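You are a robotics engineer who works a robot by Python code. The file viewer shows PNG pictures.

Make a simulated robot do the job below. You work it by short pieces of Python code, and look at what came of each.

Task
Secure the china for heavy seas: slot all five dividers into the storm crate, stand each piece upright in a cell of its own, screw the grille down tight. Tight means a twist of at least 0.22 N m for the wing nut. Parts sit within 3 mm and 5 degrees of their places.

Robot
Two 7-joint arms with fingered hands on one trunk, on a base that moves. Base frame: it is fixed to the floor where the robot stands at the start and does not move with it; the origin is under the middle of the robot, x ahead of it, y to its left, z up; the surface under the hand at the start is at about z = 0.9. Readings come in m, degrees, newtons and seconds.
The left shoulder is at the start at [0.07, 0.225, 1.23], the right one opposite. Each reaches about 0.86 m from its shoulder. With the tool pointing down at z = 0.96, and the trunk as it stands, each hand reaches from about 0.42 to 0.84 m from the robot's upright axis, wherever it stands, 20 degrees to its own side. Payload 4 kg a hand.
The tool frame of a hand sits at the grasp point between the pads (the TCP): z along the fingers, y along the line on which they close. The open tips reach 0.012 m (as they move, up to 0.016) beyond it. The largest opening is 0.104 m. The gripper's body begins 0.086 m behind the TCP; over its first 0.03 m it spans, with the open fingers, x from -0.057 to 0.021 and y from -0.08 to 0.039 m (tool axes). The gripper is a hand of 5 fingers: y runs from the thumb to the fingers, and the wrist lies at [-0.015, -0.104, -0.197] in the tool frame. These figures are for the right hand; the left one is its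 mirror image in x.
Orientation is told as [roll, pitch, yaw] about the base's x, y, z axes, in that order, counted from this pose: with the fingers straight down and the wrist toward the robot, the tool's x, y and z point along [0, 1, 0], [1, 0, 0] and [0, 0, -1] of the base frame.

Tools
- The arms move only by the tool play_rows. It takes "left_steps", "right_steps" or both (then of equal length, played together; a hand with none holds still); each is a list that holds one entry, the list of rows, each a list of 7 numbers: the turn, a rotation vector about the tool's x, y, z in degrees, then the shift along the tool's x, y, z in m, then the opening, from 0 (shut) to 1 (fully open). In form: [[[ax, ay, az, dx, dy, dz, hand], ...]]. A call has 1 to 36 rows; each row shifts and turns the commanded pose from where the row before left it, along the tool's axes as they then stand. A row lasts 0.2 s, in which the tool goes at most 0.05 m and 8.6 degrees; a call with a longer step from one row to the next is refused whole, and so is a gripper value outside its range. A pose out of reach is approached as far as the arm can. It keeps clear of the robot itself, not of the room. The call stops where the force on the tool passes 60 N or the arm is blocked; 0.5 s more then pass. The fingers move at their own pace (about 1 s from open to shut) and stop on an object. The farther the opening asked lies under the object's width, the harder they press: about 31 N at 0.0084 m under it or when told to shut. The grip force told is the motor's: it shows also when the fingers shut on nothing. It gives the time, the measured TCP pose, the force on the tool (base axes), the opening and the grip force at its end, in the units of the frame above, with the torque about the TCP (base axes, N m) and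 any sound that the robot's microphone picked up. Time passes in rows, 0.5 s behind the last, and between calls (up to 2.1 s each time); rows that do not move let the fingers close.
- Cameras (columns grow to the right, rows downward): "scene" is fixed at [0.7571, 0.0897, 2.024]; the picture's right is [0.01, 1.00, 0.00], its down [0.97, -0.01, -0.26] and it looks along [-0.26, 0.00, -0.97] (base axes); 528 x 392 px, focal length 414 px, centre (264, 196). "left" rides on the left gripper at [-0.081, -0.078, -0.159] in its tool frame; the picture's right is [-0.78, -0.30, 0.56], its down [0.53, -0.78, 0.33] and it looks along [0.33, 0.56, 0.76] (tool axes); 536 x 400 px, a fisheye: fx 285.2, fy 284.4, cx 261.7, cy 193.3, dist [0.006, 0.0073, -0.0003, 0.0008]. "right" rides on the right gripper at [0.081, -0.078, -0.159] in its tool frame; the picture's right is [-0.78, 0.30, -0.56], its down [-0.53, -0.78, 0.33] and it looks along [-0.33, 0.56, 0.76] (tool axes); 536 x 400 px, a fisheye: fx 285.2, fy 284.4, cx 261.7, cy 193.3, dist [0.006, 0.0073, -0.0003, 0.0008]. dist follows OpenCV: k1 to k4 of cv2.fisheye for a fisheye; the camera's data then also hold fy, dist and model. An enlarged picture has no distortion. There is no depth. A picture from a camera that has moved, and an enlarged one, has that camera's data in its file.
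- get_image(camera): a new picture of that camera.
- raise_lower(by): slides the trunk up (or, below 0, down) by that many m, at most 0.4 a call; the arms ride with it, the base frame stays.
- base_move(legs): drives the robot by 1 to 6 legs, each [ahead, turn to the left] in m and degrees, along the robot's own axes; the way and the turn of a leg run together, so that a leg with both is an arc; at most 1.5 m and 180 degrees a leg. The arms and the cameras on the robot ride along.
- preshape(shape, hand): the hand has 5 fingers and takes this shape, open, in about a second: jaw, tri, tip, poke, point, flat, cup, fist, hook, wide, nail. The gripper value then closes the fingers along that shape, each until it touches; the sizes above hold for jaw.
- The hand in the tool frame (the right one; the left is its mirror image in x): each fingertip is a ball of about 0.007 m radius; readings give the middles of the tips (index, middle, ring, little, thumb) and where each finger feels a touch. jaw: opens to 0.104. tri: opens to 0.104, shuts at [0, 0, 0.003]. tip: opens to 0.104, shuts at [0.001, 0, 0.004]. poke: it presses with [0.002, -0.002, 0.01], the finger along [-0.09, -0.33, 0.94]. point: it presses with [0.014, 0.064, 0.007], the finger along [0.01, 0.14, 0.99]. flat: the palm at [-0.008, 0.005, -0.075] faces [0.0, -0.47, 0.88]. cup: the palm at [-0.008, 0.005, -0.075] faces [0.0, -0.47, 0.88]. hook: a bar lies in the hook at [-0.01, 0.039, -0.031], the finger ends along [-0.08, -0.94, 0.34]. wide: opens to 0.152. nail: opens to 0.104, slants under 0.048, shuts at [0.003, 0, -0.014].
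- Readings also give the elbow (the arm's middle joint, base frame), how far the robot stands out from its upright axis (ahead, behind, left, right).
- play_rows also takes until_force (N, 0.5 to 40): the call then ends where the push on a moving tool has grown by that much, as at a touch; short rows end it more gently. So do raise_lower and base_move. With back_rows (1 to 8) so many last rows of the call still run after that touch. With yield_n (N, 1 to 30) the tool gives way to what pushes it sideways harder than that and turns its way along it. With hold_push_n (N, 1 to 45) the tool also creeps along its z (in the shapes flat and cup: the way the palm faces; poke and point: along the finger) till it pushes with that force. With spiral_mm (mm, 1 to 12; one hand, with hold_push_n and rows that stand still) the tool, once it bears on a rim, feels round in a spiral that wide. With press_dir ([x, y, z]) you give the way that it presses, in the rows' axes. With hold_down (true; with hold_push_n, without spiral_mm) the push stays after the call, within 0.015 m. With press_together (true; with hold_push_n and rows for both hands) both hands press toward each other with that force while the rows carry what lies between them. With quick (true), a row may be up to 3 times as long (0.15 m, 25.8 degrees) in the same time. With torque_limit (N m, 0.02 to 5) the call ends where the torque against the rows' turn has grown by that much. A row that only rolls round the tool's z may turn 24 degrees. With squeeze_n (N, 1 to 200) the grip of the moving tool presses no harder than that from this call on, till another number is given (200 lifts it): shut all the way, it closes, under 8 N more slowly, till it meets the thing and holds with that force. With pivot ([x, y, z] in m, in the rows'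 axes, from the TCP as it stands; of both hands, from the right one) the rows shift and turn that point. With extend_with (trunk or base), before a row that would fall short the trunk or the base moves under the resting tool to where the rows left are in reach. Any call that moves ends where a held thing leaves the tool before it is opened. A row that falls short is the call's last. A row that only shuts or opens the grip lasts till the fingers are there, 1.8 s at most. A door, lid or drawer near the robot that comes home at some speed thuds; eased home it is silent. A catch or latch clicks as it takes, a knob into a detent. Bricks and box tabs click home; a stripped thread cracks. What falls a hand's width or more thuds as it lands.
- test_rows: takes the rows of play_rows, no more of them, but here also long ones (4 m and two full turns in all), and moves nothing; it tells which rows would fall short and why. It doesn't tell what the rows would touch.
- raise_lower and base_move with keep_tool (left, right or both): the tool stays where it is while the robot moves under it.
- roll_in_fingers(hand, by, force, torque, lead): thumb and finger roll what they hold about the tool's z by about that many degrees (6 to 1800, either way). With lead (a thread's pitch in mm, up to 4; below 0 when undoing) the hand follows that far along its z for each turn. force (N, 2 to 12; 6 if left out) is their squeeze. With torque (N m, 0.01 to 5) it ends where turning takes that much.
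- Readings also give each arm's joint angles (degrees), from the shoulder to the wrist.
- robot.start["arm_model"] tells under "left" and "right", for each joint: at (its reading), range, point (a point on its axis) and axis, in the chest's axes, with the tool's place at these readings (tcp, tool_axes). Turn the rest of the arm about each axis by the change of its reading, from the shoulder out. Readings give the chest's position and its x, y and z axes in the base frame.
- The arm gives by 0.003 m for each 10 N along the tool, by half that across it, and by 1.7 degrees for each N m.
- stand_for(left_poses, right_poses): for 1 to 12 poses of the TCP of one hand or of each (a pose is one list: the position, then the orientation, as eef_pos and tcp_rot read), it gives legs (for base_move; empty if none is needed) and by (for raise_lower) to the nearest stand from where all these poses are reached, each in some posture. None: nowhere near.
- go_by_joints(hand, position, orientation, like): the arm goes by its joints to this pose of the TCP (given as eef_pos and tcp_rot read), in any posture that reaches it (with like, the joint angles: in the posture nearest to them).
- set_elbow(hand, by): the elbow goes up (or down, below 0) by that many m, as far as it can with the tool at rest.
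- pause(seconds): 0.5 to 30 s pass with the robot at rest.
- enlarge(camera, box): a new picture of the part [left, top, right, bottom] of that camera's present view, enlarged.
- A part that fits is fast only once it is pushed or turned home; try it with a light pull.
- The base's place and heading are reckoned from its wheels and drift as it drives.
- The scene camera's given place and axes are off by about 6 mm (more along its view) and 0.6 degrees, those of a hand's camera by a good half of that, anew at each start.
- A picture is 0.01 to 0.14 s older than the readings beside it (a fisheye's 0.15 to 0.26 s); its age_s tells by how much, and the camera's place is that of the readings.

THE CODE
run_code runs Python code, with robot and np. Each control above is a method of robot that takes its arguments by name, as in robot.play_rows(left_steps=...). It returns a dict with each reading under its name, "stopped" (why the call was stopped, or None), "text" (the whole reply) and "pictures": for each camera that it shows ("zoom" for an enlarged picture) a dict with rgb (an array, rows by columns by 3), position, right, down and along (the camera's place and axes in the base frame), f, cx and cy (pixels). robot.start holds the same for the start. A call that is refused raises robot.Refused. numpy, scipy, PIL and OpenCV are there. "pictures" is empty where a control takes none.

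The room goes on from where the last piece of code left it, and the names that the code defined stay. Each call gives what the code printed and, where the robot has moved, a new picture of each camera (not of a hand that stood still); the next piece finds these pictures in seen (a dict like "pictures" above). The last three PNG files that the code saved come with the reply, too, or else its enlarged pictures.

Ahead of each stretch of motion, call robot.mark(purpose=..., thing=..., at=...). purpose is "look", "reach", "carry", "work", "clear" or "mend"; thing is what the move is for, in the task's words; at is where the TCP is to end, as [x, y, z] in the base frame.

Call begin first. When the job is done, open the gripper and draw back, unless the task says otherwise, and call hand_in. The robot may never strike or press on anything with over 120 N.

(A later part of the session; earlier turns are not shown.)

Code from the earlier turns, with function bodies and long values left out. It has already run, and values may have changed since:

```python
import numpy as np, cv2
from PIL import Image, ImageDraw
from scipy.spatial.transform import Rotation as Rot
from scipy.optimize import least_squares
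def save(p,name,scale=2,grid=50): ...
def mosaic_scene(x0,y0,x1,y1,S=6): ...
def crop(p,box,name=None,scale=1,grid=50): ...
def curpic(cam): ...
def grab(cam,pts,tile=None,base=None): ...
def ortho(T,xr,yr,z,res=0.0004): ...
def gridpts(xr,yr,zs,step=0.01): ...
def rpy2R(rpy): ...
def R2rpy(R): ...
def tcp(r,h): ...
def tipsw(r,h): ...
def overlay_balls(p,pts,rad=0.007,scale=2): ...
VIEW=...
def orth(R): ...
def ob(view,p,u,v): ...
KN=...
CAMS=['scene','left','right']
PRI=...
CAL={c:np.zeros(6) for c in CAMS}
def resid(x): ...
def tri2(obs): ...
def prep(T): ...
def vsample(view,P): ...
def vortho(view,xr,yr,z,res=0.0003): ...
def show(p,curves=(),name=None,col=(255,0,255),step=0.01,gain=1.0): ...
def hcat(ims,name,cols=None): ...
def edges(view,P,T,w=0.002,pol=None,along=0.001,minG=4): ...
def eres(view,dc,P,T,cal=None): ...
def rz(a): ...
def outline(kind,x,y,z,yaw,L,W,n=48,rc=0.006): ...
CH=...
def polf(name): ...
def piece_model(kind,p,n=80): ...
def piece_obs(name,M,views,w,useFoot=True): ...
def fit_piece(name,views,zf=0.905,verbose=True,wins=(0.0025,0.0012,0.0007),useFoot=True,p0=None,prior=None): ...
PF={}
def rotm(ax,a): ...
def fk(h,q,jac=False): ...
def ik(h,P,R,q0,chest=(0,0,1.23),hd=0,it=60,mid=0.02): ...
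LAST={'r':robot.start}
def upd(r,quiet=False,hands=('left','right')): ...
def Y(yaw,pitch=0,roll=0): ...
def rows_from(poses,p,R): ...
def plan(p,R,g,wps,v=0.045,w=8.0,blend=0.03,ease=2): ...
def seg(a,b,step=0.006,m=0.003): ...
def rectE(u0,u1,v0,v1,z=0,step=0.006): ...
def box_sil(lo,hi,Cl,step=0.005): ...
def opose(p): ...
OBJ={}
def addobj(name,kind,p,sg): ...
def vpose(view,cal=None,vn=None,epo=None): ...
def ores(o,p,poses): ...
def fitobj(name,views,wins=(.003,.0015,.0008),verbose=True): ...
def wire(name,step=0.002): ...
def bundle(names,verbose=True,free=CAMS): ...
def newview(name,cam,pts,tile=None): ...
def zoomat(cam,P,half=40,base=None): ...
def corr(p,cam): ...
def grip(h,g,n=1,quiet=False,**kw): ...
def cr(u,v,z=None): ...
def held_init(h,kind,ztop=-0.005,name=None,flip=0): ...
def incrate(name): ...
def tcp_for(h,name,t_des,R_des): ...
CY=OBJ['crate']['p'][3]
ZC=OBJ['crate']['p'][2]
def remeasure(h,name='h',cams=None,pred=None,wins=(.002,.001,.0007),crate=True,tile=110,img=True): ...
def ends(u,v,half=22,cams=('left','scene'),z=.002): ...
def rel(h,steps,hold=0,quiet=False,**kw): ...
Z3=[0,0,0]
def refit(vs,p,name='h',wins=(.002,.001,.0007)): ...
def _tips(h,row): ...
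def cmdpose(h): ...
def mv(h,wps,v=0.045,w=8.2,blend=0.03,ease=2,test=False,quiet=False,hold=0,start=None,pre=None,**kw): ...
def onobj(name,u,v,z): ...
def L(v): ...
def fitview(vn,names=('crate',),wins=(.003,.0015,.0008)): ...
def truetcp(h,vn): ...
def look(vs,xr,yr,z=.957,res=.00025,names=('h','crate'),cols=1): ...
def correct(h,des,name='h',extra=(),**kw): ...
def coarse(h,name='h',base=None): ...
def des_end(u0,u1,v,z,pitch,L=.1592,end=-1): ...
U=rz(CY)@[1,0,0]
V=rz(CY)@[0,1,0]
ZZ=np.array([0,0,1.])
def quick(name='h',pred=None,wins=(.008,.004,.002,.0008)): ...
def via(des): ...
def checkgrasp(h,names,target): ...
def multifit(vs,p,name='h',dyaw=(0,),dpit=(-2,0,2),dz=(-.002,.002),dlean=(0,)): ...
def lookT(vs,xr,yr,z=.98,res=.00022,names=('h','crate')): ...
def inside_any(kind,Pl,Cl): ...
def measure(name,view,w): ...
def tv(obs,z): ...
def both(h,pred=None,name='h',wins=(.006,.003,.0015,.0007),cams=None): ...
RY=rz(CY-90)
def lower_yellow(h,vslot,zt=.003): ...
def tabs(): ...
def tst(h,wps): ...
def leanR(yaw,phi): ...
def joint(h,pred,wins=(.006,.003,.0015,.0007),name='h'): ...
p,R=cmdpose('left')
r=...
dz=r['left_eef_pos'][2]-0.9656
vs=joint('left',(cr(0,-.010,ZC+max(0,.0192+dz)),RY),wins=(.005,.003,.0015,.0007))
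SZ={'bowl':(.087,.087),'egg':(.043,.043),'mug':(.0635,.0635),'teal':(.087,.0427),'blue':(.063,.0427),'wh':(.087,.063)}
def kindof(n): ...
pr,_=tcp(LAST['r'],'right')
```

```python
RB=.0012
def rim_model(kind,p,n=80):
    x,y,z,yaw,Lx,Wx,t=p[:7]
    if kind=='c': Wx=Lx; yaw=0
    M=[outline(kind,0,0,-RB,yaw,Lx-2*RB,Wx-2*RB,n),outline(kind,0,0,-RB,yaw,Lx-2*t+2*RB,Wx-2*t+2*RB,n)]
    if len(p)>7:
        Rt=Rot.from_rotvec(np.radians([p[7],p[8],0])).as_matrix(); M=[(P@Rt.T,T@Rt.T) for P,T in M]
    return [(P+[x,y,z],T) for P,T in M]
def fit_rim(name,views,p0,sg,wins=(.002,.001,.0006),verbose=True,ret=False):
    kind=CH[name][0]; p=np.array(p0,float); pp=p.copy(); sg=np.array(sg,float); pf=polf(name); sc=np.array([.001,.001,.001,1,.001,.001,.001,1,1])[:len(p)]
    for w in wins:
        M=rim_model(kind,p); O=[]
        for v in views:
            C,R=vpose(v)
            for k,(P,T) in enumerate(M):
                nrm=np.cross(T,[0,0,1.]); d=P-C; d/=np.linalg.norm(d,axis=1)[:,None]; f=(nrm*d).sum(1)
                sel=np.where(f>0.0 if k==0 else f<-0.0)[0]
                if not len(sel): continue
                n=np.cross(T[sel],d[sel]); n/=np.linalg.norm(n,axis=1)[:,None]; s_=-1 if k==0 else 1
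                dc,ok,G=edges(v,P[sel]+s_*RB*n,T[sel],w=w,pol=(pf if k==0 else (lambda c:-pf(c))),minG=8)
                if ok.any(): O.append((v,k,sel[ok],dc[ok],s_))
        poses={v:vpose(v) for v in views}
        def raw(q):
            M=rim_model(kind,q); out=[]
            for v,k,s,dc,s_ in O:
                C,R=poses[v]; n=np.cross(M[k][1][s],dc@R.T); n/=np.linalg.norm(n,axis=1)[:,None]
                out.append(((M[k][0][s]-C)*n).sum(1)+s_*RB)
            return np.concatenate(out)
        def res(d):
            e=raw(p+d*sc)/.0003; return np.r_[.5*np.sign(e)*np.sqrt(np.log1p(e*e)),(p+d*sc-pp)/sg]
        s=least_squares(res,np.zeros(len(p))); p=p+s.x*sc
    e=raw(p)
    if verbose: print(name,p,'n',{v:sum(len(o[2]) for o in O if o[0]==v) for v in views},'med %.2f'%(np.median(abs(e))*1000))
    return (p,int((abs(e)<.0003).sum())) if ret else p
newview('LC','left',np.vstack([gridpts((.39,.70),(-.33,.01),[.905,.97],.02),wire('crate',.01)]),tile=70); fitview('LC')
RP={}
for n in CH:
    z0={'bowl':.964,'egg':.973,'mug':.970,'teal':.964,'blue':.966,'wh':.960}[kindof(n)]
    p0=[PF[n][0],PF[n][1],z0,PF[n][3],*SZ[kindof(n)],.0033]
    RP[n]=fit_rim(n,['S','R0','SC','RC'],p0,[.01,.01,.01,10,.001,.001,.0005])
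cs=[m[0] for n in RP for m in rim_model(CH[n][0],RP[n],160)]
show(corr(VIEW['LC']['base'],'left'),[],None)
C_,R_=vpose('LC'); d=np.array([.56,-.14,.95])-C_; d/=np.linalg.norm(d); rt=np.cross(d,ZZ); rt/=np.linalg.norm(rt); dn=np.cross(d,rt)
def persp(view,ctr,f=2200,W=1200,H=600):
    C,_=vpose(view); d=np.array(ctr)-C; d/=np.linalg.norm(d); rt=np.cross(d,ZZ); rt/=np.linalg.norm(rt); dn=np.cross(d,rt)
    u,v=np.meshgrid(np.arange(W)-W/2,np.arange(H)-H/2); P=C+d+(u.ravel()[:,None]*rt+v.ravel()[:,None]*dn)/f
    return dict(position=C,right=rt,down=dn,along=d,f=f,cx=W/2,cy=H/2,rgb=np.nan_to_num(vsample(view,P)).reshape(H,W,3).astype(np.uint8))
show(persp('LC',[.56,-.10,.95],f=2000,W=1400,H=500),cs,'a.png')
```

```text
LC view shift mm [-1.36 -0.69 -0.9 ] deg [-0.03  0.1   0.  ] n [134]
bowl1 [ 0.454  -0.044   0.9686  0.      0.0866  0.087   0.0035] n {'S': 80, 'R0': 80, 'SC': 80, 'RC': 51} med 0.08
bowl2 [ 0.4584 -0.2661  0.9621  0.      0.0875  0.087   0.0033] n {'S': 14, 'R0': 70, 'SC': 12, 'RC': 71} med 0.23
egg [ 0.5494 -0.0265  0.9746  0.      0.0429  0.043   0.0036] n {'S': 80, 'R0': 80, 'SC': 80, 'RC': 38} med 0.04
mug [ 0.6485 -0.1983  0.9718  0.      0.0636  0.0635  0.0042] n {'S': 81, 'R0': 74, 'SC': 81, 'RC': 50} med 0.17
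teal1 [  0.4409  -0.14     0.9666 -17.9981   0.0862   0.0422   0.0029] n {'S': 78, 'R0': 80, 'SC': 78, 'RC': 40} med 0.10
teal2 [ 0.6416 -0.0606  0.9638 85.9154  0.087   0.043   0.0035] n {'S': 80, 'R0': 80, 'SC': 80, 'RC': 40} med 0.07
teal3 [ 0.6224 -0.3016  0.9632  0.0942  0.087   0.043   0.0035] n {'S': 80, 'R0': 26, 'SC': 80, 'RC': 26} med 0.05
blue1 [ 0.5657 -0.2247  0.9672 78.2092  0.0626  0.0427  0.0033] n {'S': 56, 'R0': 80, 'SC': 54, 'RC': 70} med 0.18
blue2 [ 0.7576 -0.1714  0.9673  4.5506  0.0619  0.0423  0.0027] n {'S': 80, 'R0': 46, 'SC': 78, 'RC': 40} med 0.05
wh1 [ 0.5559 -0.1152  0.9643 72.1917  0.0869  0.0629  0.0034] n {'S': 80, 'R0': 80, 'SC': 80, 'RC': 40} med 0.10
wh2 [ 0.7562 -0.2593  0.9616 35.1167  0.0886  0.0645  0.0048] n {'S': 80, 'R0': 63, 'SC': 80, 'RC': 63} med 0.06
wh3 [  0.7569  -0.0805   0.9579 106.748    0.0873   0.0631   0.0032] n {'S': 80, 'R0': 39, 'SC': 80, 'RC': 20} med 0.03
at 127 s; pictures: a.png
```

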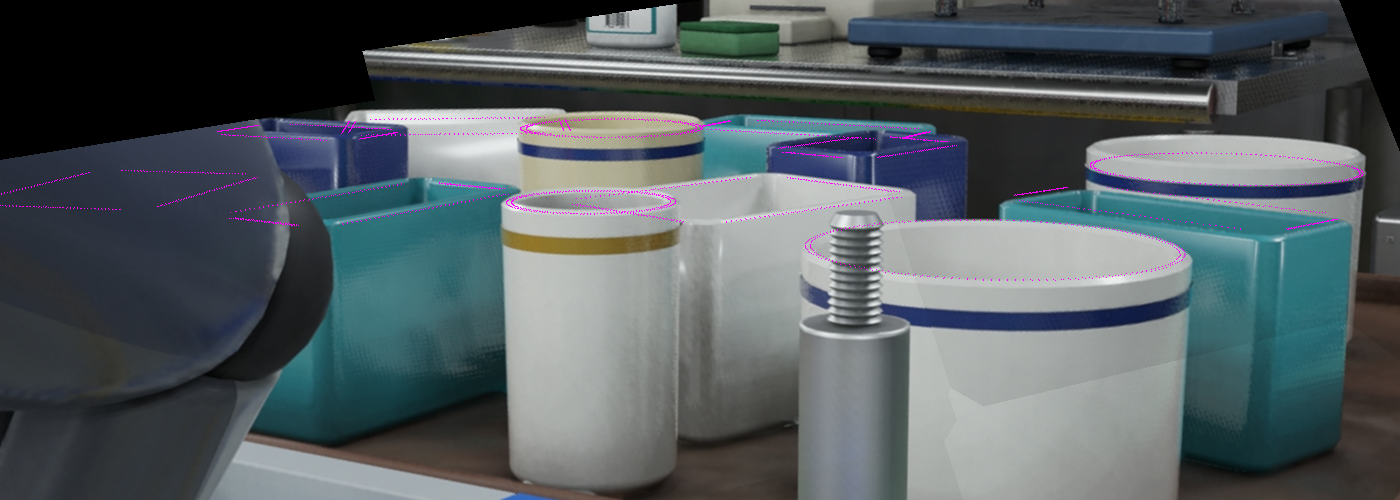

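```python
KS=['bowl','egg','mug','teal','blue','wh']
KP={'bowl':[.968,.087,.087,.0034],'egg':[.9746,.043,.043,.0034],'mug':[.972,.063,.063,.0034],'teal':[.9655,.087,.043,.0034],'blue':[.968,.063,.043,.0034],'wh':[.964,.087,.063,.0034]}
KP={k:np.array(v) for k,v in KP.items()}
XY={n:np.array([RP[n][0],RP[n][1],RP[n][3]]) for n in CH}
def pvec(n,XY=XY,KP=KP):
    k=KP[kindof(n)]; return np.array([XY[n][0],XY[n][1],k[0],XY[n][2],k[1],k[2],k[3]])
def rim_obs(name,p,views,w):
    kind=CH[name][0]; pf=polf(name); M=rim_model(kind,p); O=[]
    for v in views:
        C,R=vpose(v)
        for k,(P,T) in enumerate(M):
            nrm=np.cross(T,[0,0,1.]); d=P-C; d/=np.linalg.norm(d,axis=1)[:,None]; f=(nrm*d).sum(1)
            sel=np.where(f>0.0 if k==0 else f<-0.0)[0]
            if not len(sel): continue
            n=np.cross(T[sel],d[sel]); n/=np.linalg.norm(n,axis=1)[:,None]; s_=-1 if k==0 else 1
            dc,ok,G=edges(v,P[sel]+s_*RB*n,T[sel],w=w,pol=(pf if k==0 else (lambda c:-pf(c))),minG=8)
            if ok.any(): O.append((v,k,sel[ok],dc[ok],s_))
    return O
def rim_raw(name,p,O,poses):
    M=rim_model(CH[name][0],p); out=[np.zeros(0)]
    for v,k,s,dc,s_ in O:
        C,R=poses[v]; n=np.cross(M[k][1][s],dc@R.T); n/=np.linalg.norm(n,axis=1)[:,None]
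        out.append(((M[k][0][s]-C)*n).sum(1)+s_*RB)
    return np.concatenate(out)
rob=lambda e,w=.35: w*np.sign(e)*np.sqrt(np.log1p((e/.0003)**2))
def china_bundle(w):
    views=['S','R0','LC']; CO={n:rim_obs(n,pvec(n),views if n not in('wh3',) else ['S','R0'],w) for n in CH}
    fixed={n:dict(OBJ[n],obs={v:o for v,o in OBJ[n]['obs'].items() if v in('S','R0')}) for n in ('crate','grille0','b1t','b2t','y1t','y2t','y3t')}
    ns=list(CH); KP0={k:v.copy() for k,v in KP.items()}
    def unpack(x):
        cal=dict(CAL); cal['scene']=CAL['scene']+x[:6]*.001; cal['right']=CAL['right']+x[6:12]*.001
        xy={n:XY[n]+x[12+3*i:15+3*i]*[.001,.001,.5] for i,n in enumerate(ns)}; kp={k:KP[k]+x[48+4*i:52+4*i]*.001 for i,k in enumerate(KS)}
        return cal,xy,kp
    def f(x):
        cal,xy,kp=unpack(x); poses={v:vpose(v,cal) for v in views}
        r=[rob(rim_raw(n,pvec(n,xy,kp),CO[n],poses)) for n in ns]+[rob(ores(o,o['p'],poses)) for o in fixed.values()]
        for (v,dc),W,s in KN:
            if v in poses: r.append(np.cross(poses[v][1]@dc,W-poses[v][0])/s)
        r+=[cal['scene']/PRI['scene'],cal['right']/PRI['right'],x[12:]*.05]
        return np.concatenate(r)
    s=least_squares(f,np.zeros(72),max_nfev=15); cal,xy,kp=unpack(s.x); CAL.update(cal); XY.update(xy); KP.update(kp)
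    poses={v:vpose(v) for v in views}
    print({n:round(float(np.median(abs(rim_raw(n,pvec(n),CO[n],poses)))*1000),2) for n in ns})
for w in (.0025,.0015,.0008): china_bundle(w)
for c in CAMS: print(c,CAL[c][:3]*1000,np.degrees(CAL[c][3:]))
for k in KS: print(k,KP[k])
for n in CH: print(n,XY[n])
cs=[m[0] for n in CH for m in rim_model(CH[n][0],pvec(n),160)]
show(persp('LC',[.56,-.10,.95],f=2000,W=1400,H=500),cs,'a.png'); show(vortho('R0',(.38,.83),(-.35,.02),.965,.0004),cs,'b.png',step=.02)
```

```text
{'bowl1': 0.05, 'bowl2': 0.07, 'egg': 0.02, 'mug': 0.05, 'teal1': 0.06, 'teal2': 0.04, 'teal3': 0.06, 'blue1': 0.16, 'blue2': 0.14, 'wh1': 0.05, 'wh2': 0.04, 'wh3': 0.06}
{'bowl1': 0.05, 'bowl2': 0.05, 'egg': 0.03, 'mug': 0.04, 'teal1': 0.05, 'teal2': 0.05, 'teal3': 0.07, 'blue1': 0.18, 'blue2': 0.12, 'wh1': 0.05, 'wh2': 0.04, 'wh3': 0.06}
{'bowl1': 0.05, 'bowl2': 0.05, 'egg': 0.03, 'mug': 0.04, 'teal1': 0.04, 'teal2': 0.05, 'teal3': 0.06, 'blue1': 0.14, 'blue2': 0.09, 'wh1': 0.05, 'wh2': 0.04, 'wh3': 0.06}
scene [-6.1657  3.2513  4.8416] [-0.0791 -0.0952  0.1895]
left [ 3.2166 -1.6827  4.7414] [ 0.0624 -0.3517  0.2317]
right [-0.1786  1.5865 -3.8245] [0.0674 0.2981 0.5063]
bowl [0.9672 0.0869 0.087  0.0036]
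egg [0.9742 0.043  0.043  0.0036]
mug [0.9732 0.0629 0.063  0.0036]
teal [0.964  0.087  0.043  0.0035]
blue [0.9682 0.0626 0.0425 0.0031]
wh [0.9639 0.0871 0.0631 0.0035]
bowl1 [ 0.4537 -0.044   0.    ]
bowl2 [ 0.4584 -0.2645 -0.    ]
egg [ 0.5494 -0.0265 -0.    ]
mug [ 0.6484 -0.1982  0.    ]
teal1 [  0.4406  -0.1403 -18.0338]
teal2 [ 0.6417 -0.0605 85.9649]
teal3 [ 0.6225 -0.301   0.1305]
blue1 [ 0.5656 -0.2252 78.2491]
blue2 [ 0.7571 -0.1708  4.9536]
wh1 [ 0.556  -0.1151 72.1942]
wh2 [ 0.756  -0.2592 35.1528]
wh3 [  0.7569  -0.0793 106.7557]
at 127 s; pictures: a.png, b.png
```

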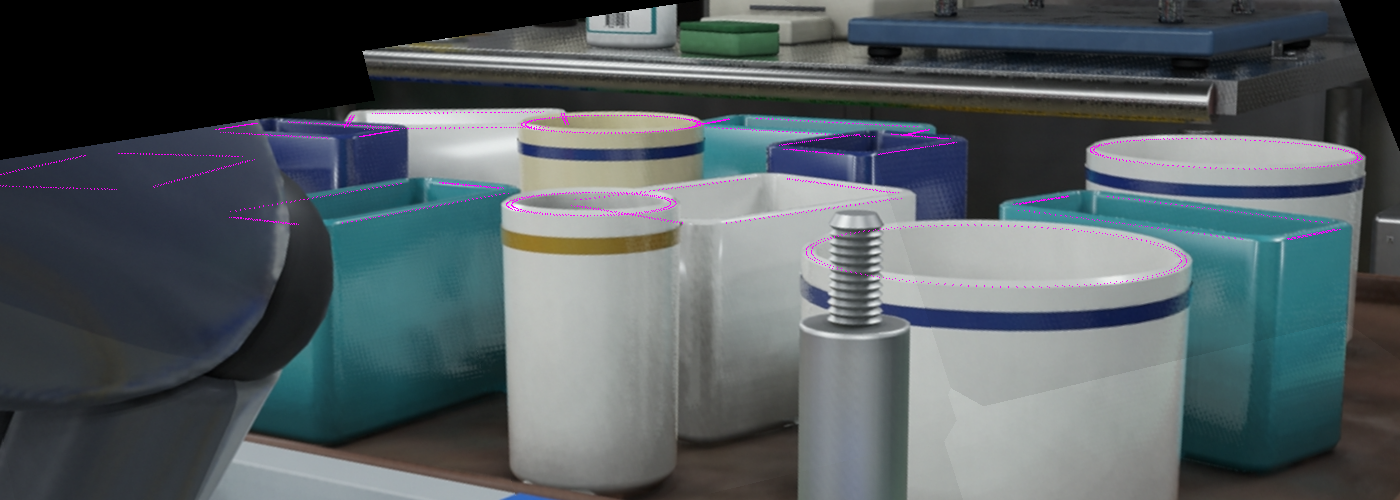

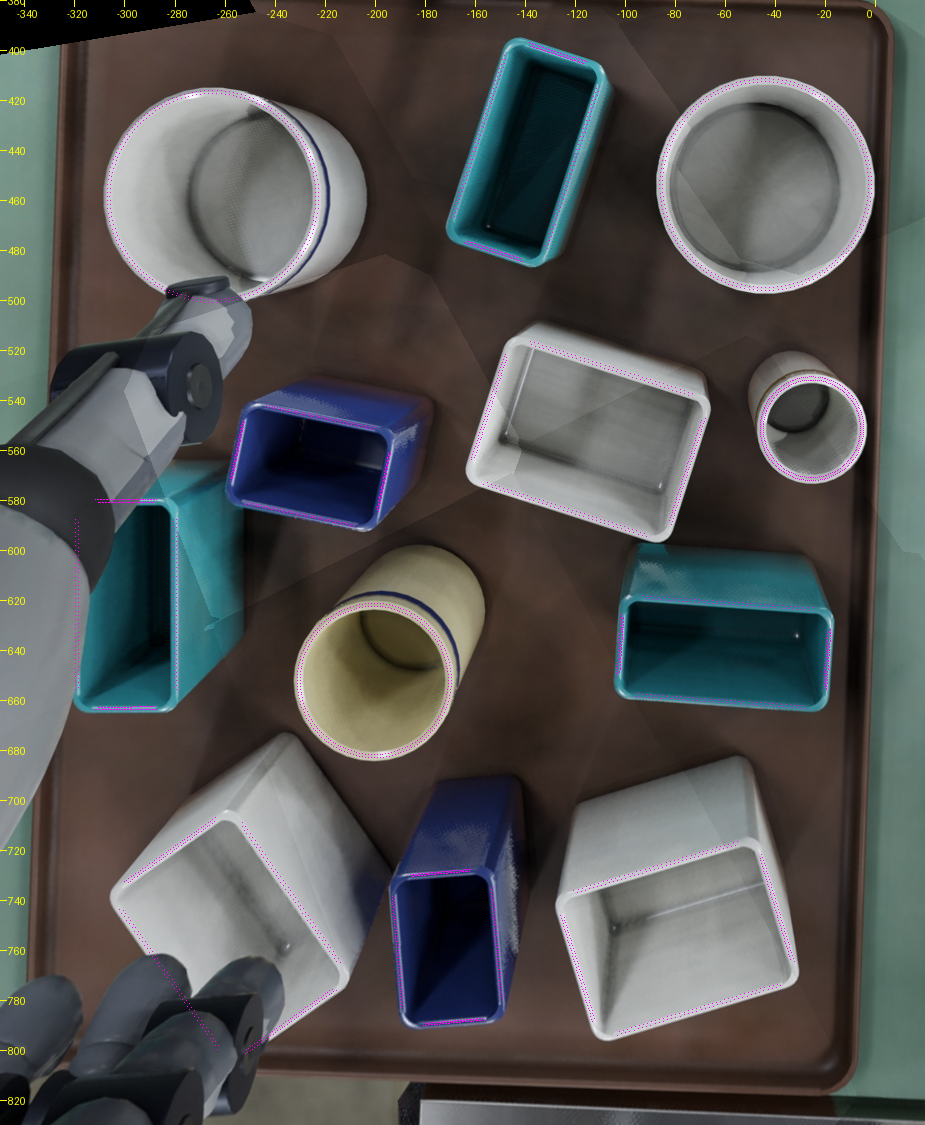

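```python
ZF=ZC-.045; ZT=.9046
def cell(r_,c_): return cr([-.062,.012,.074][r_-1],[-.110,-.036,.026,.110][c_-1])
def sdist(n,P,xy=None):
    k=KP[kindof(n)]; xy=XY[n] if xy is None else xy; q=(np.array(P)[:2]-xy[:2])@rz(xy[2])[:2,:2]
    if CH[n][0]=='c': return np.linalg.norm(q)-k[1]/2
    d=abs(q)-[k[1]/2-.005,k[2]/2-.005]; return np.linalg.norm(np.maximum(d,0))+min(max(d),0)-.005
def gwidth(n,mode): k=KP[kindof(n)]; return k[1] if mode!='n' else k[2]
def pickclear(n,yaw,mode,present,m=.006):
    w=gwidth(n,mode); R=rz(yaw)[:2,:2]; c=XY[n][:2]; out=[]
    for lab,loc,rad in (('thumb',[-(w/2+m+.0077),0],.010),('f1',[w/2+m+.007,.0087],.009),('f2',[w/2+m+.007,-.0087],.009)):
        P=c+R@loc; d=[(sdist(o,P)-rad,o) for o in present if o!=n]
        if d: out.append((round(min(d)[0]*1000,1),min(d)[1],lab))
    return min(out) if out else None
PLAN=[('right','blue1','n',-11.75,(2,3),CY),('right','teal1','n',72,(2,1),CY),('right','wh3','n',16.76,(1,3),CY+90),('right','wh2','l',35.15,(3,1),CY+90),
('right','blue2','l',4.7,(3,2),CY),('right','teal3','l',.13,(1,2),CY),('right','bowl2','c',25,(1,1),CY+45),('right','egg','c',41,(2,2),CY+45),
('left','teal2','n',-4.04,(2,4),CY),('left','wh1','l',-107.8,(3,4),CY-90),('left','mug','c',-48,(3,3),CY-45),('left','bowl1','c',-48,(1,4),CY-45)]
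present=list(CH)
for h,n,mode,yw,cl,py in PLAN:
    zt=KP[kindof(n)][0]; g=np.r_[XY[n][:2],zt-.003]; c=cell(*cl); c[2]=zt+.002
    print('==',h,n,cl,'clear',pickclear(n,yw,mode,present)); present.remove(n)
    p,R=cmdpose(h) if n in('blue1','teal2') else (p,R)
    rr=robot.test_rows(**{h+'_steps':[rows_from([(g+[0,0,.1],Y(yw),.5),(g,Y(yw),.5),(g+[0,0,.085],Y(yw),.5),(c+[0,0,.08],Y(py),.5),(c,Y(py),.5)],p,R)]}); print('   ',rr['text'].split('\n')[0])
```

```text
== right blue1 (2, 3) clear (np.float64(13.4), 'mug', 'f1')
    right hand would fall short: row 4, 5 (row 4: the arm would meet the robot's body; short by 0.099 m and 1.0 degrees; no clear posture reaches the last pose from here; with extend_with the robot looks for a place from which the rows are in reach)
== right teal1 (2, 1) clear (np.float64(9.3), 'bowl1', 'f1')
    right hand would fall short: row 1, 2, 3, 4 (row 1: joint 7 at its end (1 is at the shoulder); short by 0.035 m and 17.0 degrees; another posture of the arm reaches the last pose; with extend_with the robot looks for a place from which the rows are in reach)
== right wh3 (1, 3) clear (np.float64(42.5), 'teal2', 'thumb')
    right hand would fall short: row 4, 5 (row 4: the arm would meet the other arm; short by 0.044 m and 5.0 degrees; no clear posture reaches the last pose from here; it does with the tool turned by [11.0, 10.0, 0.0] degrees about the base axes; with extend_with the robot looks for a place from which the rows are in reach)
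== right wh2 (3, 1) clear (np.float64(23.0), 'blue2', 'f1')
    right hand would fall short: row 1, 2, 3, 4, 5 (row 1: joint 7 at its end (1 is at the shoulder); short by 0.081 m and 11.0 degrees; another posture of the arm reaches the last pose; with extend_with the robot looks for a place from which the rows are in reach)
== right blue2 (3, 2) clear (np.float64(26.7), 'mug', 'thumb')
    right hand would fall short: row 4, 5 (row 4: the arm would meet the robot's body; short by 0.039 m and 1.0 degrees; no clear posture reaches the last pose from here; it does with the tool turned by [11.0, 10.0, 0.0] degrees about the base axes; with extend_with the robot looks for a place from which the rows are in reach)
== right teal3 (1, 2) clear (np.float64(58.3), 'mug', 'f1')
    right hand would fall short: row 4, 5 (row 4: the arm would meet the robot's body; short by 0.059 m and 0.0 degrees; no clear posture reaches the last pose from here; it does with the tool turned by [23.0, 20.0, 0.0] degrees about the base axes; with extend_with the robot looks for a place from which the rows are in reach)
== right bowl2 (1, 1) clear (np.float64(74.8), 'wh1', 'f1')
    every row is in reach
== right egg (2, 2) clear (np.float64(13.5), 'wh1', 'thumb')
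    every row is in reach
== left teal2 (2, 4) clear (np.float64(16.6), 'wh1', 'thumb')
    every row is in reach
== left wh1 (3, 4) clear (np.float64(64.4), 'mug', 'f1')
    every row is in reach
== left mug (3, 3) clear (np.float64(150.5), 'bowl1', 'thumb')
    left hand would fall short: row 1, 2, 3 (row 1: the arm would meet the other arm; short by 0.023 m and 2.0 degrees; another posture of the arm reaches the last pose; with extend_with the robot looks for a place from which the rows are in reach)
== left bowl1 (1, 4) clear None
    every row is in reach
at 127 s; pictures: scene
```

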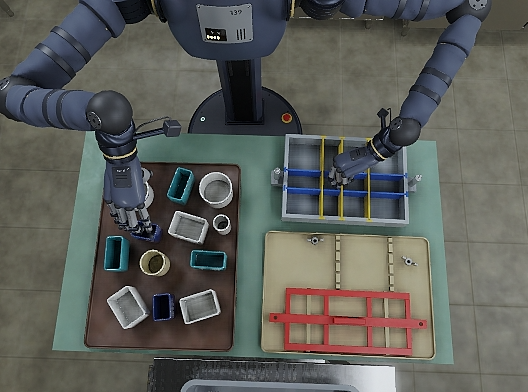

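```python
p,R=cmdpose('left')
park=np.array([.50,.42,1.13])
robot.mark(purpose='clear',thing='loose yellow divider',at=L(park))
wps=[(p+[0,0,.05],R,.12),(park,Y(-10),.25)]
mv('left',wps,pre=.12,start=(p,R),test=True)
r=mv('left',wps,pre=.12,start=(p,R),v=.03,blend=.025)
newview('SD','scene',gridpts((.29,.56),(.11,.50),[.954],.015))
show(vortho('SD',(.28,.57),(.09,.52),.9549,.00035),[wire('crate')],'a.png',step=.02)
```

```text
15 every row is in reach
left pos [0.5    0.418  1.1282] rot [-0.1, 0.0, -9.8] F [0.5, 0.8, 0.5] M [0.04, -0.01, 0.0] w 0.0268 g 0.1
t 131.5 stopped None
  err mm [ 0.  -2.  -1.8] chest [-0.0001, 0.0012, 1.2322] meanF None
at 131 s; pictures: scene, left, a.png
```

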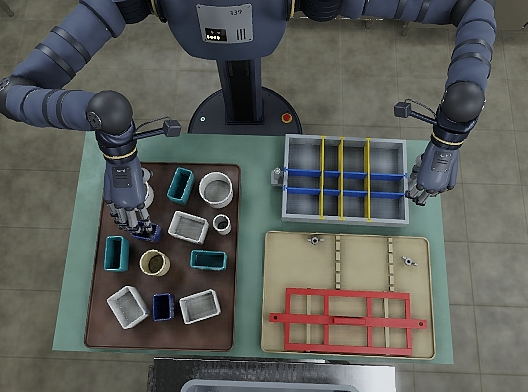

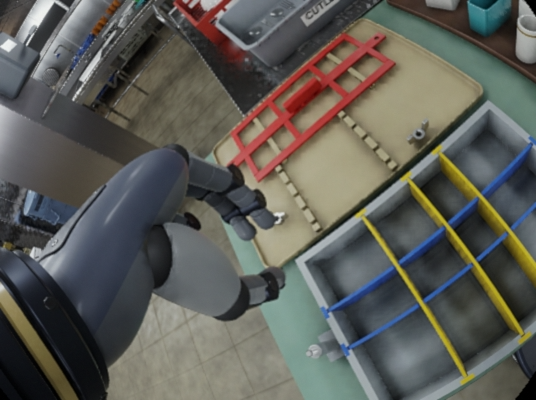

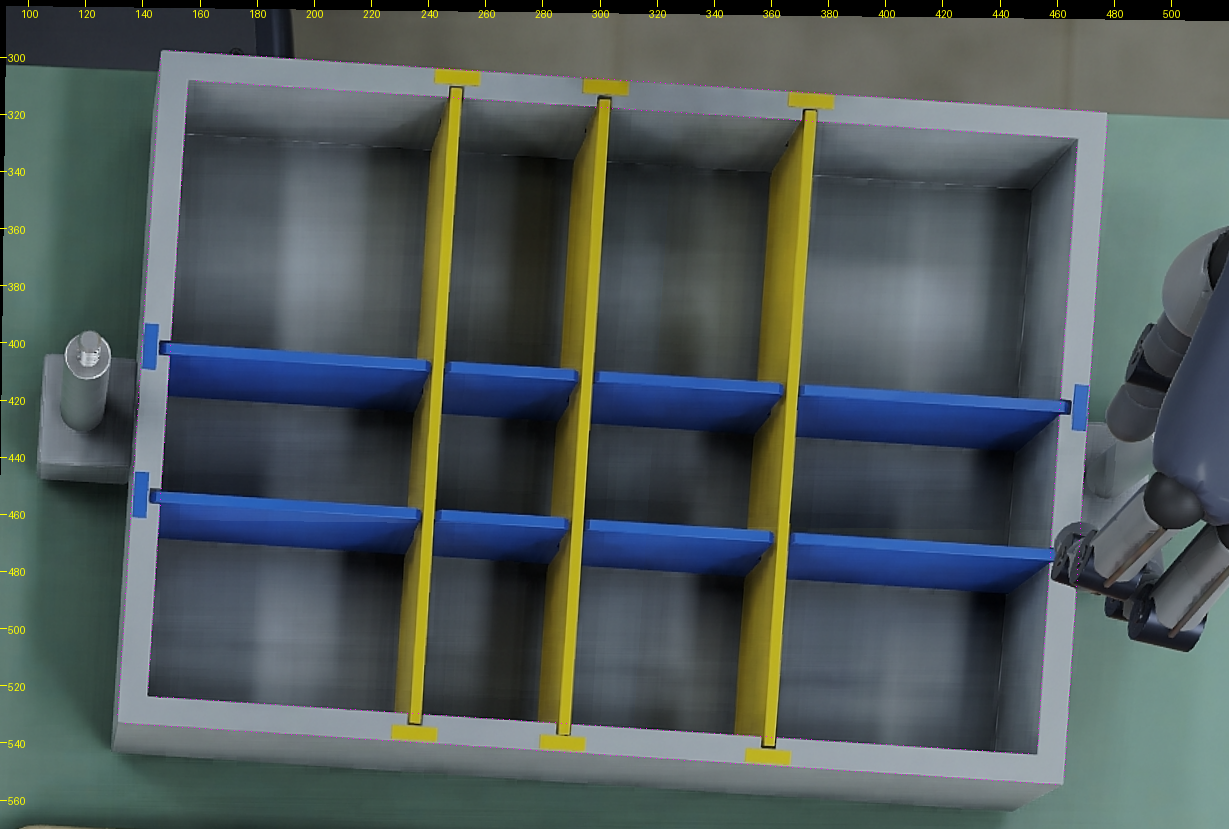

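```python
PLAN=[('blue1','n',-11.75,(2,3),CY),('teal2','n',-4.04,(2,4),CY),('teal1','n',72,(2,1),CY),('wh3','n',16.76,(1,3),CY+90),('wh2','l',35.15,(3,1),CY+90),
('blue2','l',4.7,(3,2),CY),('teal3','l',.13,(1,2),CY),('wh1','l',72.2,(3,4),CY+90),('egg','c',41,(2,2),CY+45),('mug','c',41,(3,3),CY+45),('bowl1','c',41,(1,4),CY+45),('bowl2','c',30,(1,1),CY+45)]
pR,RR=cmdpose('right')
def dry(hd,up,plan_=PLAN):
    Rb=rz(-hd); bad=0
    for n,mode,yw,cl,py in plan_:
        zt=KP[kindof(n)][0]; g=np.r_[XY[n][:2],zt-.003-up]; c=cell(*cl); c[2]=zt+.002-up
        w=[(g+[0,0,.1],Y(yw)),(g,Y(yw)),(g+[0,0,.085],Y(yw)),(c+[0,0,.08],Y(py)),(c,Y(py))]
        rr=robot.test_rows(right_steps=[rows_from([(Rb@a,Rb@b,.5) for a,b in w],pR,RR)]); t=rr['text'].split('\n')[0]
        if 'every row' not in t: print('  ',n,cl,t[28:150]); bad+=1
    print('heading',hd,'up',up,'bad',bad)
for hd,up in ((30,0),(35,0),(35,.1),(42,.1)): dry(hd,up)
```

```text
teal1 (2, 1)  row 1, 2, 3, 4, 5 (row 1: joint 7 at its end (1 is at the shoulder); short by 0.067 m and 9.0 degrees; another posture of
   wh2 (3, 1)  row 1, 2, 3, 4 (row 1: joint 7 at its end (1 is at the shoulder); short by 0.114 m and 1.0 degrees; another posture of th
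   wh1 (3, 4)  row 1, 2, 3, 4, 5 (row 1: joint 7 at its end (1 is at the shoulder); short by 0.075 m and 12.0 degrees; another posture o
   mug (3, 3)  row 1, 2, 3 (row 1: joint 7 at its end (1 is at the shoulder); short by 0.041 m and 2.0 degrees; another posture of the a
   bowl1 (1, 4)  row 1, 2, 3, 4 (row 1: joint 4 at its end (1 is at the shoulder); short by 0.033 m and 1.0 degrees; another posture of th
   bowl2 (1, 1)  row 1, 2, 3, 4, 5 (row 1: joint 7 at its end (1 is at the shoulder); short by 0.011 m and 0.0 degrees; another posture of
heading 30 up 0 bad 6
   teal1 (2, 1)  row 1, 2, 3, 4, 5 (row 1: joint 4, 7 at its end (1 is at the shoulder); short by 0.076 m and 8.0 degrees; another posture
   wh2 (3, 1)  row 1, 2, 3, 4 (row 1: joint 7 at its end (1 is at the shoulder); short by 0.127 m and 0.0 degrees; another posture of th
   teal3 (1, 2)  row 4 (row 4: joint 4 at its end (1 is at the shoulder); short by 0.376 m and 2.0 degrees; another posture of the arm rea
   wh1 (3, 4)  row 1, 2, 3, 4, 5 (row 1: joint 7 at its end (1 is at the shoulder); short by 0.087 m and 10.0 degrees; another posture o
   mug (3, 3)  row 1, 2, 3 (row 1: joint 7 at its end (1 is at the shoulder); short by 0.052 m and 1.0 degrees; another posture of the a
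   bowl1 (1, 4)  row 1, 2, 3, 4 (row 1: joint 4 at its end (1 is at the shoulder); short by 0.064 m and 1.0 degrees; another posture of th
   bowl2 (1, 1)  row 1, 2, 3, 4, 5 (row 1: joint 4 at its end (1 is at the shoulder); short by 0.196 m and 2.0 degrees; another posture of
heading 35 up 0 bad 7
   teal1 (2, 1)  row 4, 5 (row 4: joint 4 at its end (1 is at the shoulder); short by 0.283 m and 64.0 degrees; another posture of the arm
   wh2 (3, 1)  row 1, 2, 3, 4, 5 (row 1: joint 7 at its end (1 is at the shoulder); short by 0.129 m and 0.0 degrees; another posture of
   wh1 (3, 4)  row 1, 2, 3, 4, 5 (row 1: joint 7 at its end (1 is at the shoulder); short by 0.098 m and 10.0 degrees; another posture o
   mug (3, 3)  row 1, 2, 3 (row 1: joint 7 at its end (1 is at the shoulder); short by 0.048 m and 1.0 degrees; another posture of the a
   bowl1 (1, 4)  row 1, 2, 3, 4 (row 1: joint 4 at its end (1 is at the shoulder); short by 0.093 m and 2.0 degrees; another posture of th
   bowl2 (1, 1)  row 1, 2, 4, 5 (row 1: joint 4 at its end (1 is at the shoulder); short by 0.251 m and 2.0 degrees; another posture of th
heading 35 up 0.1 bad 6
   teal1 (2, 1)  row 1, 4, 5 (row 1: joint 4 at its end (1 is at the shoulder); short by 0.2 m and 13.0 degrees; another posture of the ar
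   wh2 (3, 1)  row 1, 2, 3, 4, 5 (row 1: joint 7 at its end (1 is at the shoulder); short by 0.147 m and 2.0 degrees; another posture of
   teal3 (1, 2)  row 4 (row 4: joint 4 at its end (1 is at the shoulder); short by 0.399 m and 2.0 degrees; another posture of the arm rea
   wh1 (3, 4)  row 1, 2, 4, 5 (row 1: joint 7 at its end (1 is at the shoulder); short by 0.115 m and 8.0 degrees; another posture of th
   mug (3, 3)  row 1, 2, 3 (row 1: joint 7 at its end (1 is at the shoulder); short by 0.067 m and 0.0 degrees; another posture of the a
   bowl1 (1, 4)  row 1, 2, 3, 4 (row 1: joint 4 at its end (1 is at the shoulder); short by 0.149 m and 0.0 degrees; another posture of th
   bowl2 (1, 1)  row 1, 2, 3, 4, 5 (row 1: joint 4 at its end (1 is at the shoulder); short by 0.333 m and 7.0 degrees; another posture of
heading 42 up 0.1 bad 7
at 131 s; pictures: scene
```

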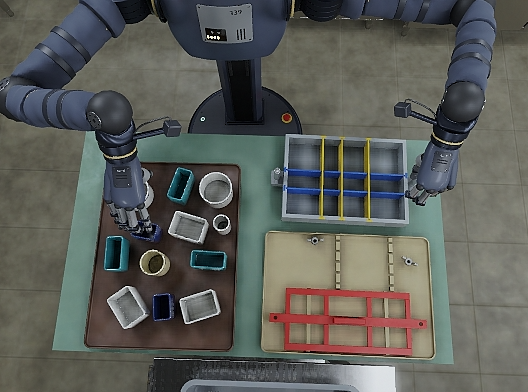

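```python
pL,RL=cmdpose('left')
def drypose(h,hd,up,w,st):
    Rb=rz(-hd); rr=robot.test_rows(**{h+'_steps':[rows_from([(Rb@(np.array(a)-[0,0,up]),Rb@b,.5) for a,b in w],*st)]}); t=rr['text'].split('\n')[0]
    return 'ok' if 'every row' in t else t.split('short: ')[1][:95]
PICKS=[('blue1',-11.75),('blue1',-101.75),('teal2',-4),('teal1',-108),('teal1',-18),('wh3',16.8),('wh3',-73.2),('wh2',-54.9),('wh2',35.2),('blue2',4.7),('blue2',-85.3),('teal3',.1),('teal3',-89.9),('wh1',-107.8),('wh1',-17.8),('egg',-48),('mug',-48),('bowl1',-48),('bowl2',-60)]
PLACES=[((2,3),CY),((2,4),CY),((2,1),CY),((1,3),CY-90),((3,1),CY-90),((3,1),CY),((3,2),CY),((3,2),CY-90),((1,2),CY),((1,2),CY-90),((1,3),CY),((3,4),CY-90),((2,2),CY-45),((3,3),CY-45),((1,4),CY-45),((1,1),CY-45),((1,4),CY-135),((1,1),CY-135)]
def dry2(hd,up):
    print('--- heading',hd,'up',up); mid=(np.array([.52,.08,1.06]),Y(-35))
    for n,yw in PICKS:
        g=np.r_[XY[n][:2],.962]; t=drypose('left',hd,up,[mid,(g+[0,0,.085],Y(yw)),(g,Y(yw))],(pL,RL))
        if t!='ok': print(n,yw,t)
    for cl,py in PLACES:
        c=cell(*cl); c[2]=.966; t=drypose('left',hd,up,[mid,(c+[0,0,.08],Y(py)),(c,Y(py))],(pL,RL))
        if t!='ok': print(cl,round(py),t)
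for hd,up in ((-25,0),(-25,.12),(-35,.12),(-35,.2)): dry2(hd,up)
```

```text
--- heading -25 up 0
wh2 -54.9 row 2, 3 (row 2: the arm is stretched; short by 0.005 m and 0.0 degrees; no clear posture reach
wh2 35.2 row 2, 3 (row 2: the arm is stretched; short by 0.044 m and 7.0 degrees; no clear posture reach
blue2 -85.3 row 2, 3 (row 2: the arm is stretched; short by 0.008 m and 1.0 degrees; no clear posture reach
(2, 1) -4 row 2, 3 (row 2: joint 4 at its end (1 is at the shoulder); short by 0.086 m and 19.0 degrees; 
(3, 1) -4 row 2 (row 2: joint 4 at its end (1 is at the shoulder); short by 0.006 m and 2.0 degrees; anot
(1, 2) -4 row 2, 3 (row 2: joint 4 at its end (1 is at the shoulder); short by 0.185 m and 23.0 degrees; 
(1, 3) -4 row 2, 3 (row 2: joint 4 at its end (1 is at the shoulder); short by 0.212 m and 22.0 degrees; 
(1, 1) -49 row 2, 3 (row 2: joint 4 at its end (1 is at the shoulder); short by 0.131 m and 9.0 degrees; t
--- heading -25 up 0.12
wh2 -54.9 row 2, 3 (row 2: the arm is stretched; short by 0.014 m and 1.0 degrees; no clear posture reach
wh2 35.2 row 2, 3 (row 2: the arm is stretched; short by 0.052 m and 9.0 degrees; no clear posture reach
blue2 -85.3 row 2, 3 (row 2: the arm is stretched; short by 0.018 m and 2.0 degrees; no clear posture reach
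(2, 1) -4 row 2, 3 (row 2: joint 4 at its end (1 is at the shoulder); short by 0.057 m and 12.0 degrees; 
(1, 2) -4 row 2, 3 (row 2: joint 4 at its end (1 is at the shoulder); short by 0.151 m and 18.0 degrees; 
(1, 3) -4 row 2 (row 2: joint 4 at its end (1 is at the shoulder); short by 0.162 m and 17.0 degrees; ano
(1, 1) -49 row 2, 3 (row 2: joint 4 at its end (1 is at the shoulder); short by 0.092 m and 7.0 degrees; a
--- heading -35 up 0.12
wh2 35.2 row 2, 3 (row 2: the arm is stretched; short by 0.018 m and 3.0 degrees; no clear posture reach
(2, 1) -4 row 2, 3 (row 2: joint 4 at its end (1 is at the shoulder); short by 0.089 m and 20.0 degrees; 
(1, 2) -4 row 2, 3 (row 2: joint 4 at its end (1 is at the shoulder); short by 0.186 m and 24.0 degrees; 
(1, 3) -4 row 2 (row 2: joint 4 at its end (1 is at the shoulder); short by 0.209 m and 22.0 degrees; ano
(1, 1) -49 row 2, 3 (row 2: joint 4 at its end (1 is at the shoulder); short by 0.129 m and 8.0 degrees; a
--- heading -35 up 0.2
wh2 -54.9 row 3 (row 3: the arm is stretched; short by 0.063 m and 0.0 degrees; the last pose is in reach
wh2 35.2 row 2, 3 (row 2: the arm is stretched; short by 0.034 m and 6.0 degrees; no clear posture reach
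blue2 -85.3 row 3 (row 3: joint 4 at its end (1 is at the shoulder); short by 0.078 m and 0.0 degrees; the
at 131 s; pictures: scene
```

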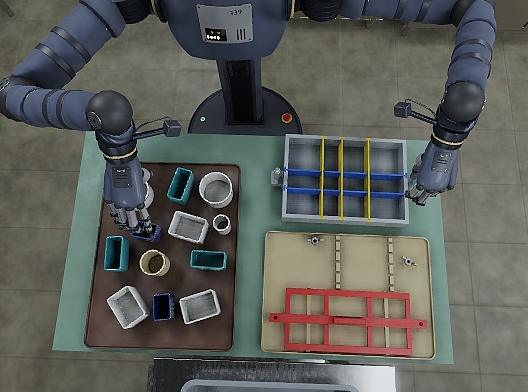

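```python
PR=[('blue1','n',-11.75,(3,2),CY+90),('wh2','n',-54.85,(3,1),CY),('teal3','l',.13,(2,1),CY+90),('blue2','l',4.7,(2,3),CY+90),('wh3','n',16.76,(1,3),CY+90),('bowl2','c',0,(1,1),CY+45)]
PLf=[('teal2','n',-4.04,(2,4),CY),('wh1','l',-107.8,(3,4),CY-90),('teal1','l',-18,(1,2),CY),('egg','c',-48,(2,2),CY-45),('mug','c',-48,(3,3),CY-45),('bowl1','c',-48,(1,4),CY-45)]
def chain(h,plan_,st,up=0,ind=False):
    present=list(CH); W=[]
    for n,mode,yw,cl,py in plan_:
        zt=KP[kindof(n)][0]; g=np.r_[XY[n][:2],zt-.003-up]; c=cell(*cl); c[2]=zt+.002-up
        w=[(g+[0,0,.05],Y(yw)),(g,Y(yw)),(g+[0,0,.085],Y(yw)),(c+[0,0,.07],Y(py)),(c,Y(py)),(c+[0,0,.05],Y(py))]
        for pre in ([W[-6:]] if W and not ind else [[]]):
            rr=robot.test_rows(**{h+'_steps':[rows_from([(a,b,.5) for a,b in pre+w],*st)]}); t=rr['text'].split('\n')[0]
            print(h,n,cl,'|',t[:220])
        W+=w
chain('right',PR,(pR,RR))
present=list(CH)
for n,mode,yw,cl,py in PR+PLf: print(n,pickclear(n,yw,mode,present)); present.remove(n)
chain('left',PLf,(pL,RL),ind=True)
```

```text
right blue1 (3, 2) | right hand would fall short: row 4, 5, 6 (row 4: joint 7 at its end (1 is at the shoulder); short by 0.077 m and 15.0 degrees; another posture of the arm reaches the last pose; with extend_with the robot looks for a plac
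right wh2 (3, 1) | right hand would fall short: row 4, 5, 6, 7 (row 4: joint 7 at its end (1 is at the shoulder); short by 0.077 m and 15.0 degrees; another posture of the arm reaches the last pose; with extend_with the robot looks for a p
right teal3 (2, 1) | right hand would fall short: row 10, 11, 12 (row 10: joint 7 at its end (1 is at the shoulder); short by 0.04 m and 7.0 degrees; another posture of the arm reaches the last pose; with extend_with the robot looks for a pl
right blue2 (2, 3) | right hand would fall short: row 4, 5, 6, 7, 10, 11, 12 (row 4: joint 7 at its end (1 is at the shoulder); short by 0.04 m and 6.0 degrees; no clear posture reaches the last pose from here; it does with the base 0.1 m ah
right wh3 (1, 3) | right hand would fall short: row 4, 5, 6, 7, 10, 11, 12 (row 4: joint 7 at its end (1 is at the shoulder); short by 0.104 m and 15.0 degrees; no clear posture reaches the last pose from here; it does with the tool turned
right bowl2 (1, 1) | right hand would fall short: row 4, 5, 6 (row 4: the arm would meet the robot's body; short by 0.006 m and 1.0 degrees; another posture of the arm reaches the last pose; with extend_with the robot looks for a place from 
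blue1 (np.float64(13.4), 'mug', 'f1')
wh2 (np.float64(18.0), 'blue2', 'thumb')
teal3 (np.float64(58.3), 'mug', 'f1')
blue2 (np.float64(26.7), 'mug', 'thumb')
wh3 (np.float64(42.5), 'teal2', 'thumb')
bowl2 (np.float64(83.8), 'teal1', 'f1')
teal2 (np.float64(16.6), 'wh1', 'thumb')
wh1 (np.float64(10.2), 'egg', 'thumb')
teal1 (np.float64(50.1), 'bowl1', 'thumb')
egg (np.float64(30.8), 'bowl1', 'thumb')
mug (np.float64(150.5), 'bowl1', 'thumb')
bowl1 None
left teal2 (2, 4) | every row is in reach
left wh1 (3, 4) | every row is in reach
left teal1 (1, 2) | left hand would fall short: row 4, 5, 6 (row 4: joint 4 at its end (1 is at the shoulder); short by 0.164 m and 6.0 degrees; the last pose is in reach with the trunk moved by -0.15 m; with extend_with the robot looks for
left egg (2, 2) | every row is in reach
left mug (3, 3) | left hand would fall short: row 1, 2, 3 (row 1: the arm would meet the other arm; short by 0.021 m and 1.0 degrees; another posture of the arm reaches the last pose; with extend_with the robot looks for a place from whic
left bowl1 (1, 4) | every row is in reach
at 131 s; pictures: scene
```

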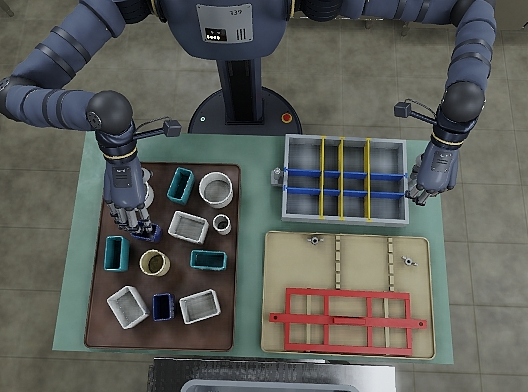

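```python
PLAN=[('blue1','n',-11.75,(2,3),CY),('wh2','n',-54.85,(1,3),CY-90),('teal1','l',-18.03,(1,2),CY),('blue2','n',-85.3,(3,2),CY-90),('wh1','n',-17.8,(3,1),CY),
('teal2','l',-94.04,(2,1),CY-90),('teal3','n',-89.87,(2,4),CY),('wh3','l',-73.24,(3,4),CY-90),('egg','c',-48,(2,2),CY-45),('mug','c',-48,(3,3),CY-45),('bowl1','c',-48,(1,4),CY-45),('bowl2','c',-90,(1,1),CY-135)]
present=list(CH)
for n,mode,yw,cl,py in PLAN: print(n,pickclear(n,yw,mode,present),end='; '); present.remove(n)
def legs(n,mode,yw,cl,py):
    zt=KP[kindof(n)][0]; H=zt-ZT; g=np.r_[XY[n][:2],zt-.003]; c=cell(*cl); c[2]=zt+.002; zc=.987+H-.003
    mid=np.array([.51,.10,zc])
    return [(g+[0,0,.04],Y(yw)),(g,Y(yw)),(np.r_[g[:2],zc],Y(yw)),(mid,Y((yw+py)/2)),(np.r_[c[:2],zc-.01],Y(py)),(c,Y(py)),(c+[0,0,.04],Y(py))]
def dry3(hd,up,plan_=PLAN):
    bad=[]; prev=[(np.array([.52,.15,1.08]),Y(-35))]
    for it in plan_:
        w=legs(*it); t=drypose('left',hd,up,prev+w,(pL,RL))
        if t!='ok': bad.append((it[0],t[:80]))
    print('\nheading',hd,'up',up,bad)
for hd,up in ((-35,.15),(-38,.15),(-38,.18),(-42,.18),(-45,.2)): dry3(hd,up)
```

```text
blue1 (np.float64(13.4), 'mug', 'f1'); wh2 (np.float64(18.0), 'blue2', 'thumb'); teal1 (np.float64(8.7), 'wh1', 'f1'); blue2 (np.float64(-0.1), 'wh3', 'thumb'); wh1 (np.float64(17.3), 'teal2', 'f1'); teal2 (np.float64(40.3), 'mug', 'f1'); teal3 (np.float64(31.0), 'mug', 'thumb'); wh3 (np.float64(91.6), 'mug', 'f2'); egg (np.float64(30.8), 'bowl1', 'thumb'); mug (np.float64(135.0), 'bowl2', 'thumb'); bowl1 (np.float64(122.3), 'bowl2', 'f2'); bowl2 None; 
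heading -35 up 0.15 [('wh2', 'row 3 (row 3: the arm is stretched; short by 0.016 m and 0.0 degrees; another po'), ('teal1', 'row 6, 7 (row 6: joint 4 at its end (1 is at the shoulder); short by 0.17 m and '), ('blue2', 'row 3 (row 3: the arm is stretched; short by 0.028 m and 0.0 degrees; another po')]

heading -38 up 0.15 [('teal1', 'row 6, 7 (row 6: joint 4 at its end (1 is at the shoulder); short by 0.182 m and')]

heading -38 up 0.18 [('wh2', 'row 3 (row 3: the arm is stretched; short by 0.015 m and 0.0 degrees; another po'), ('blue2', 'row 3 (row 3: the arm is stretched; short by 0.028 m and 0.0 degrees; another po')]

heading -42 up 0.18 []

heading -45 up 0.2 []
at 131 s; pictures: scene
```

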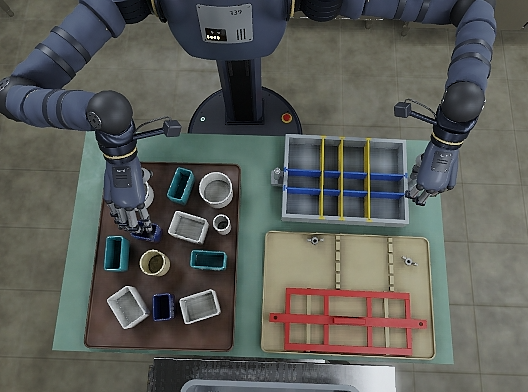

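```python
robot.mark(purpose='reach',thing='china',at=[0.65,-0.035,1.13])
r=upd(robot.base_move(legs=[[0,-43]])); print(r['robot x, y, heading'],r['chest position'])
r=upd(robot.raise_lower(by=0.185,keep_tool='left')); print(r['robot x, y, heading'],r['chest position'],r['trunk travel left (down, up)'],r['left_joint angles'])
```

```text
left pos [ 0.6521 -0.0249  1.1289] rot [0.0, -0.1, -52.1] F [-0.7, 0.5, 0.0] M [-0.01, 0.01, 0.0] w 0.027 g 0.1
right pos [ 0.2977 -0.4826  1.1807] rot [0.0, 0.0, -42.2] F [0.8, 0.6, 1.2] M [-0.02, -0.01, 0.0] w 0.1035 g 0.1
t 134.0 stopped None
[-0.0019, 0.0026, -42.4] [0.0001, 0.0017, 1.2322]
left pos [ 0.6522 -0.025   1.1284] rot [0.0, -0.1, -52.1] F [0.6, -1.1, -0.7] M [0.0, 0.0, 0.03] w 0.027 g 0.1
right pos [ 0.2967 -0.4832  1.3659] rot [0.0, 0.0, -42.2] F [-0.6, 0.0, 0.1] M [-0.01, 0.01, 0.0] w 0.1035 g 0.1
t 137.3 stopped None
[-0.0019, 0.0026, -42.4] [0.0014, 0.0002, 1.4181] [-0.913, 0.027] [65.1, 84.8, -80.1, 107.5, 71.0, -40.8, 20.1]
at 137 s; pictures: scene, right, left
```

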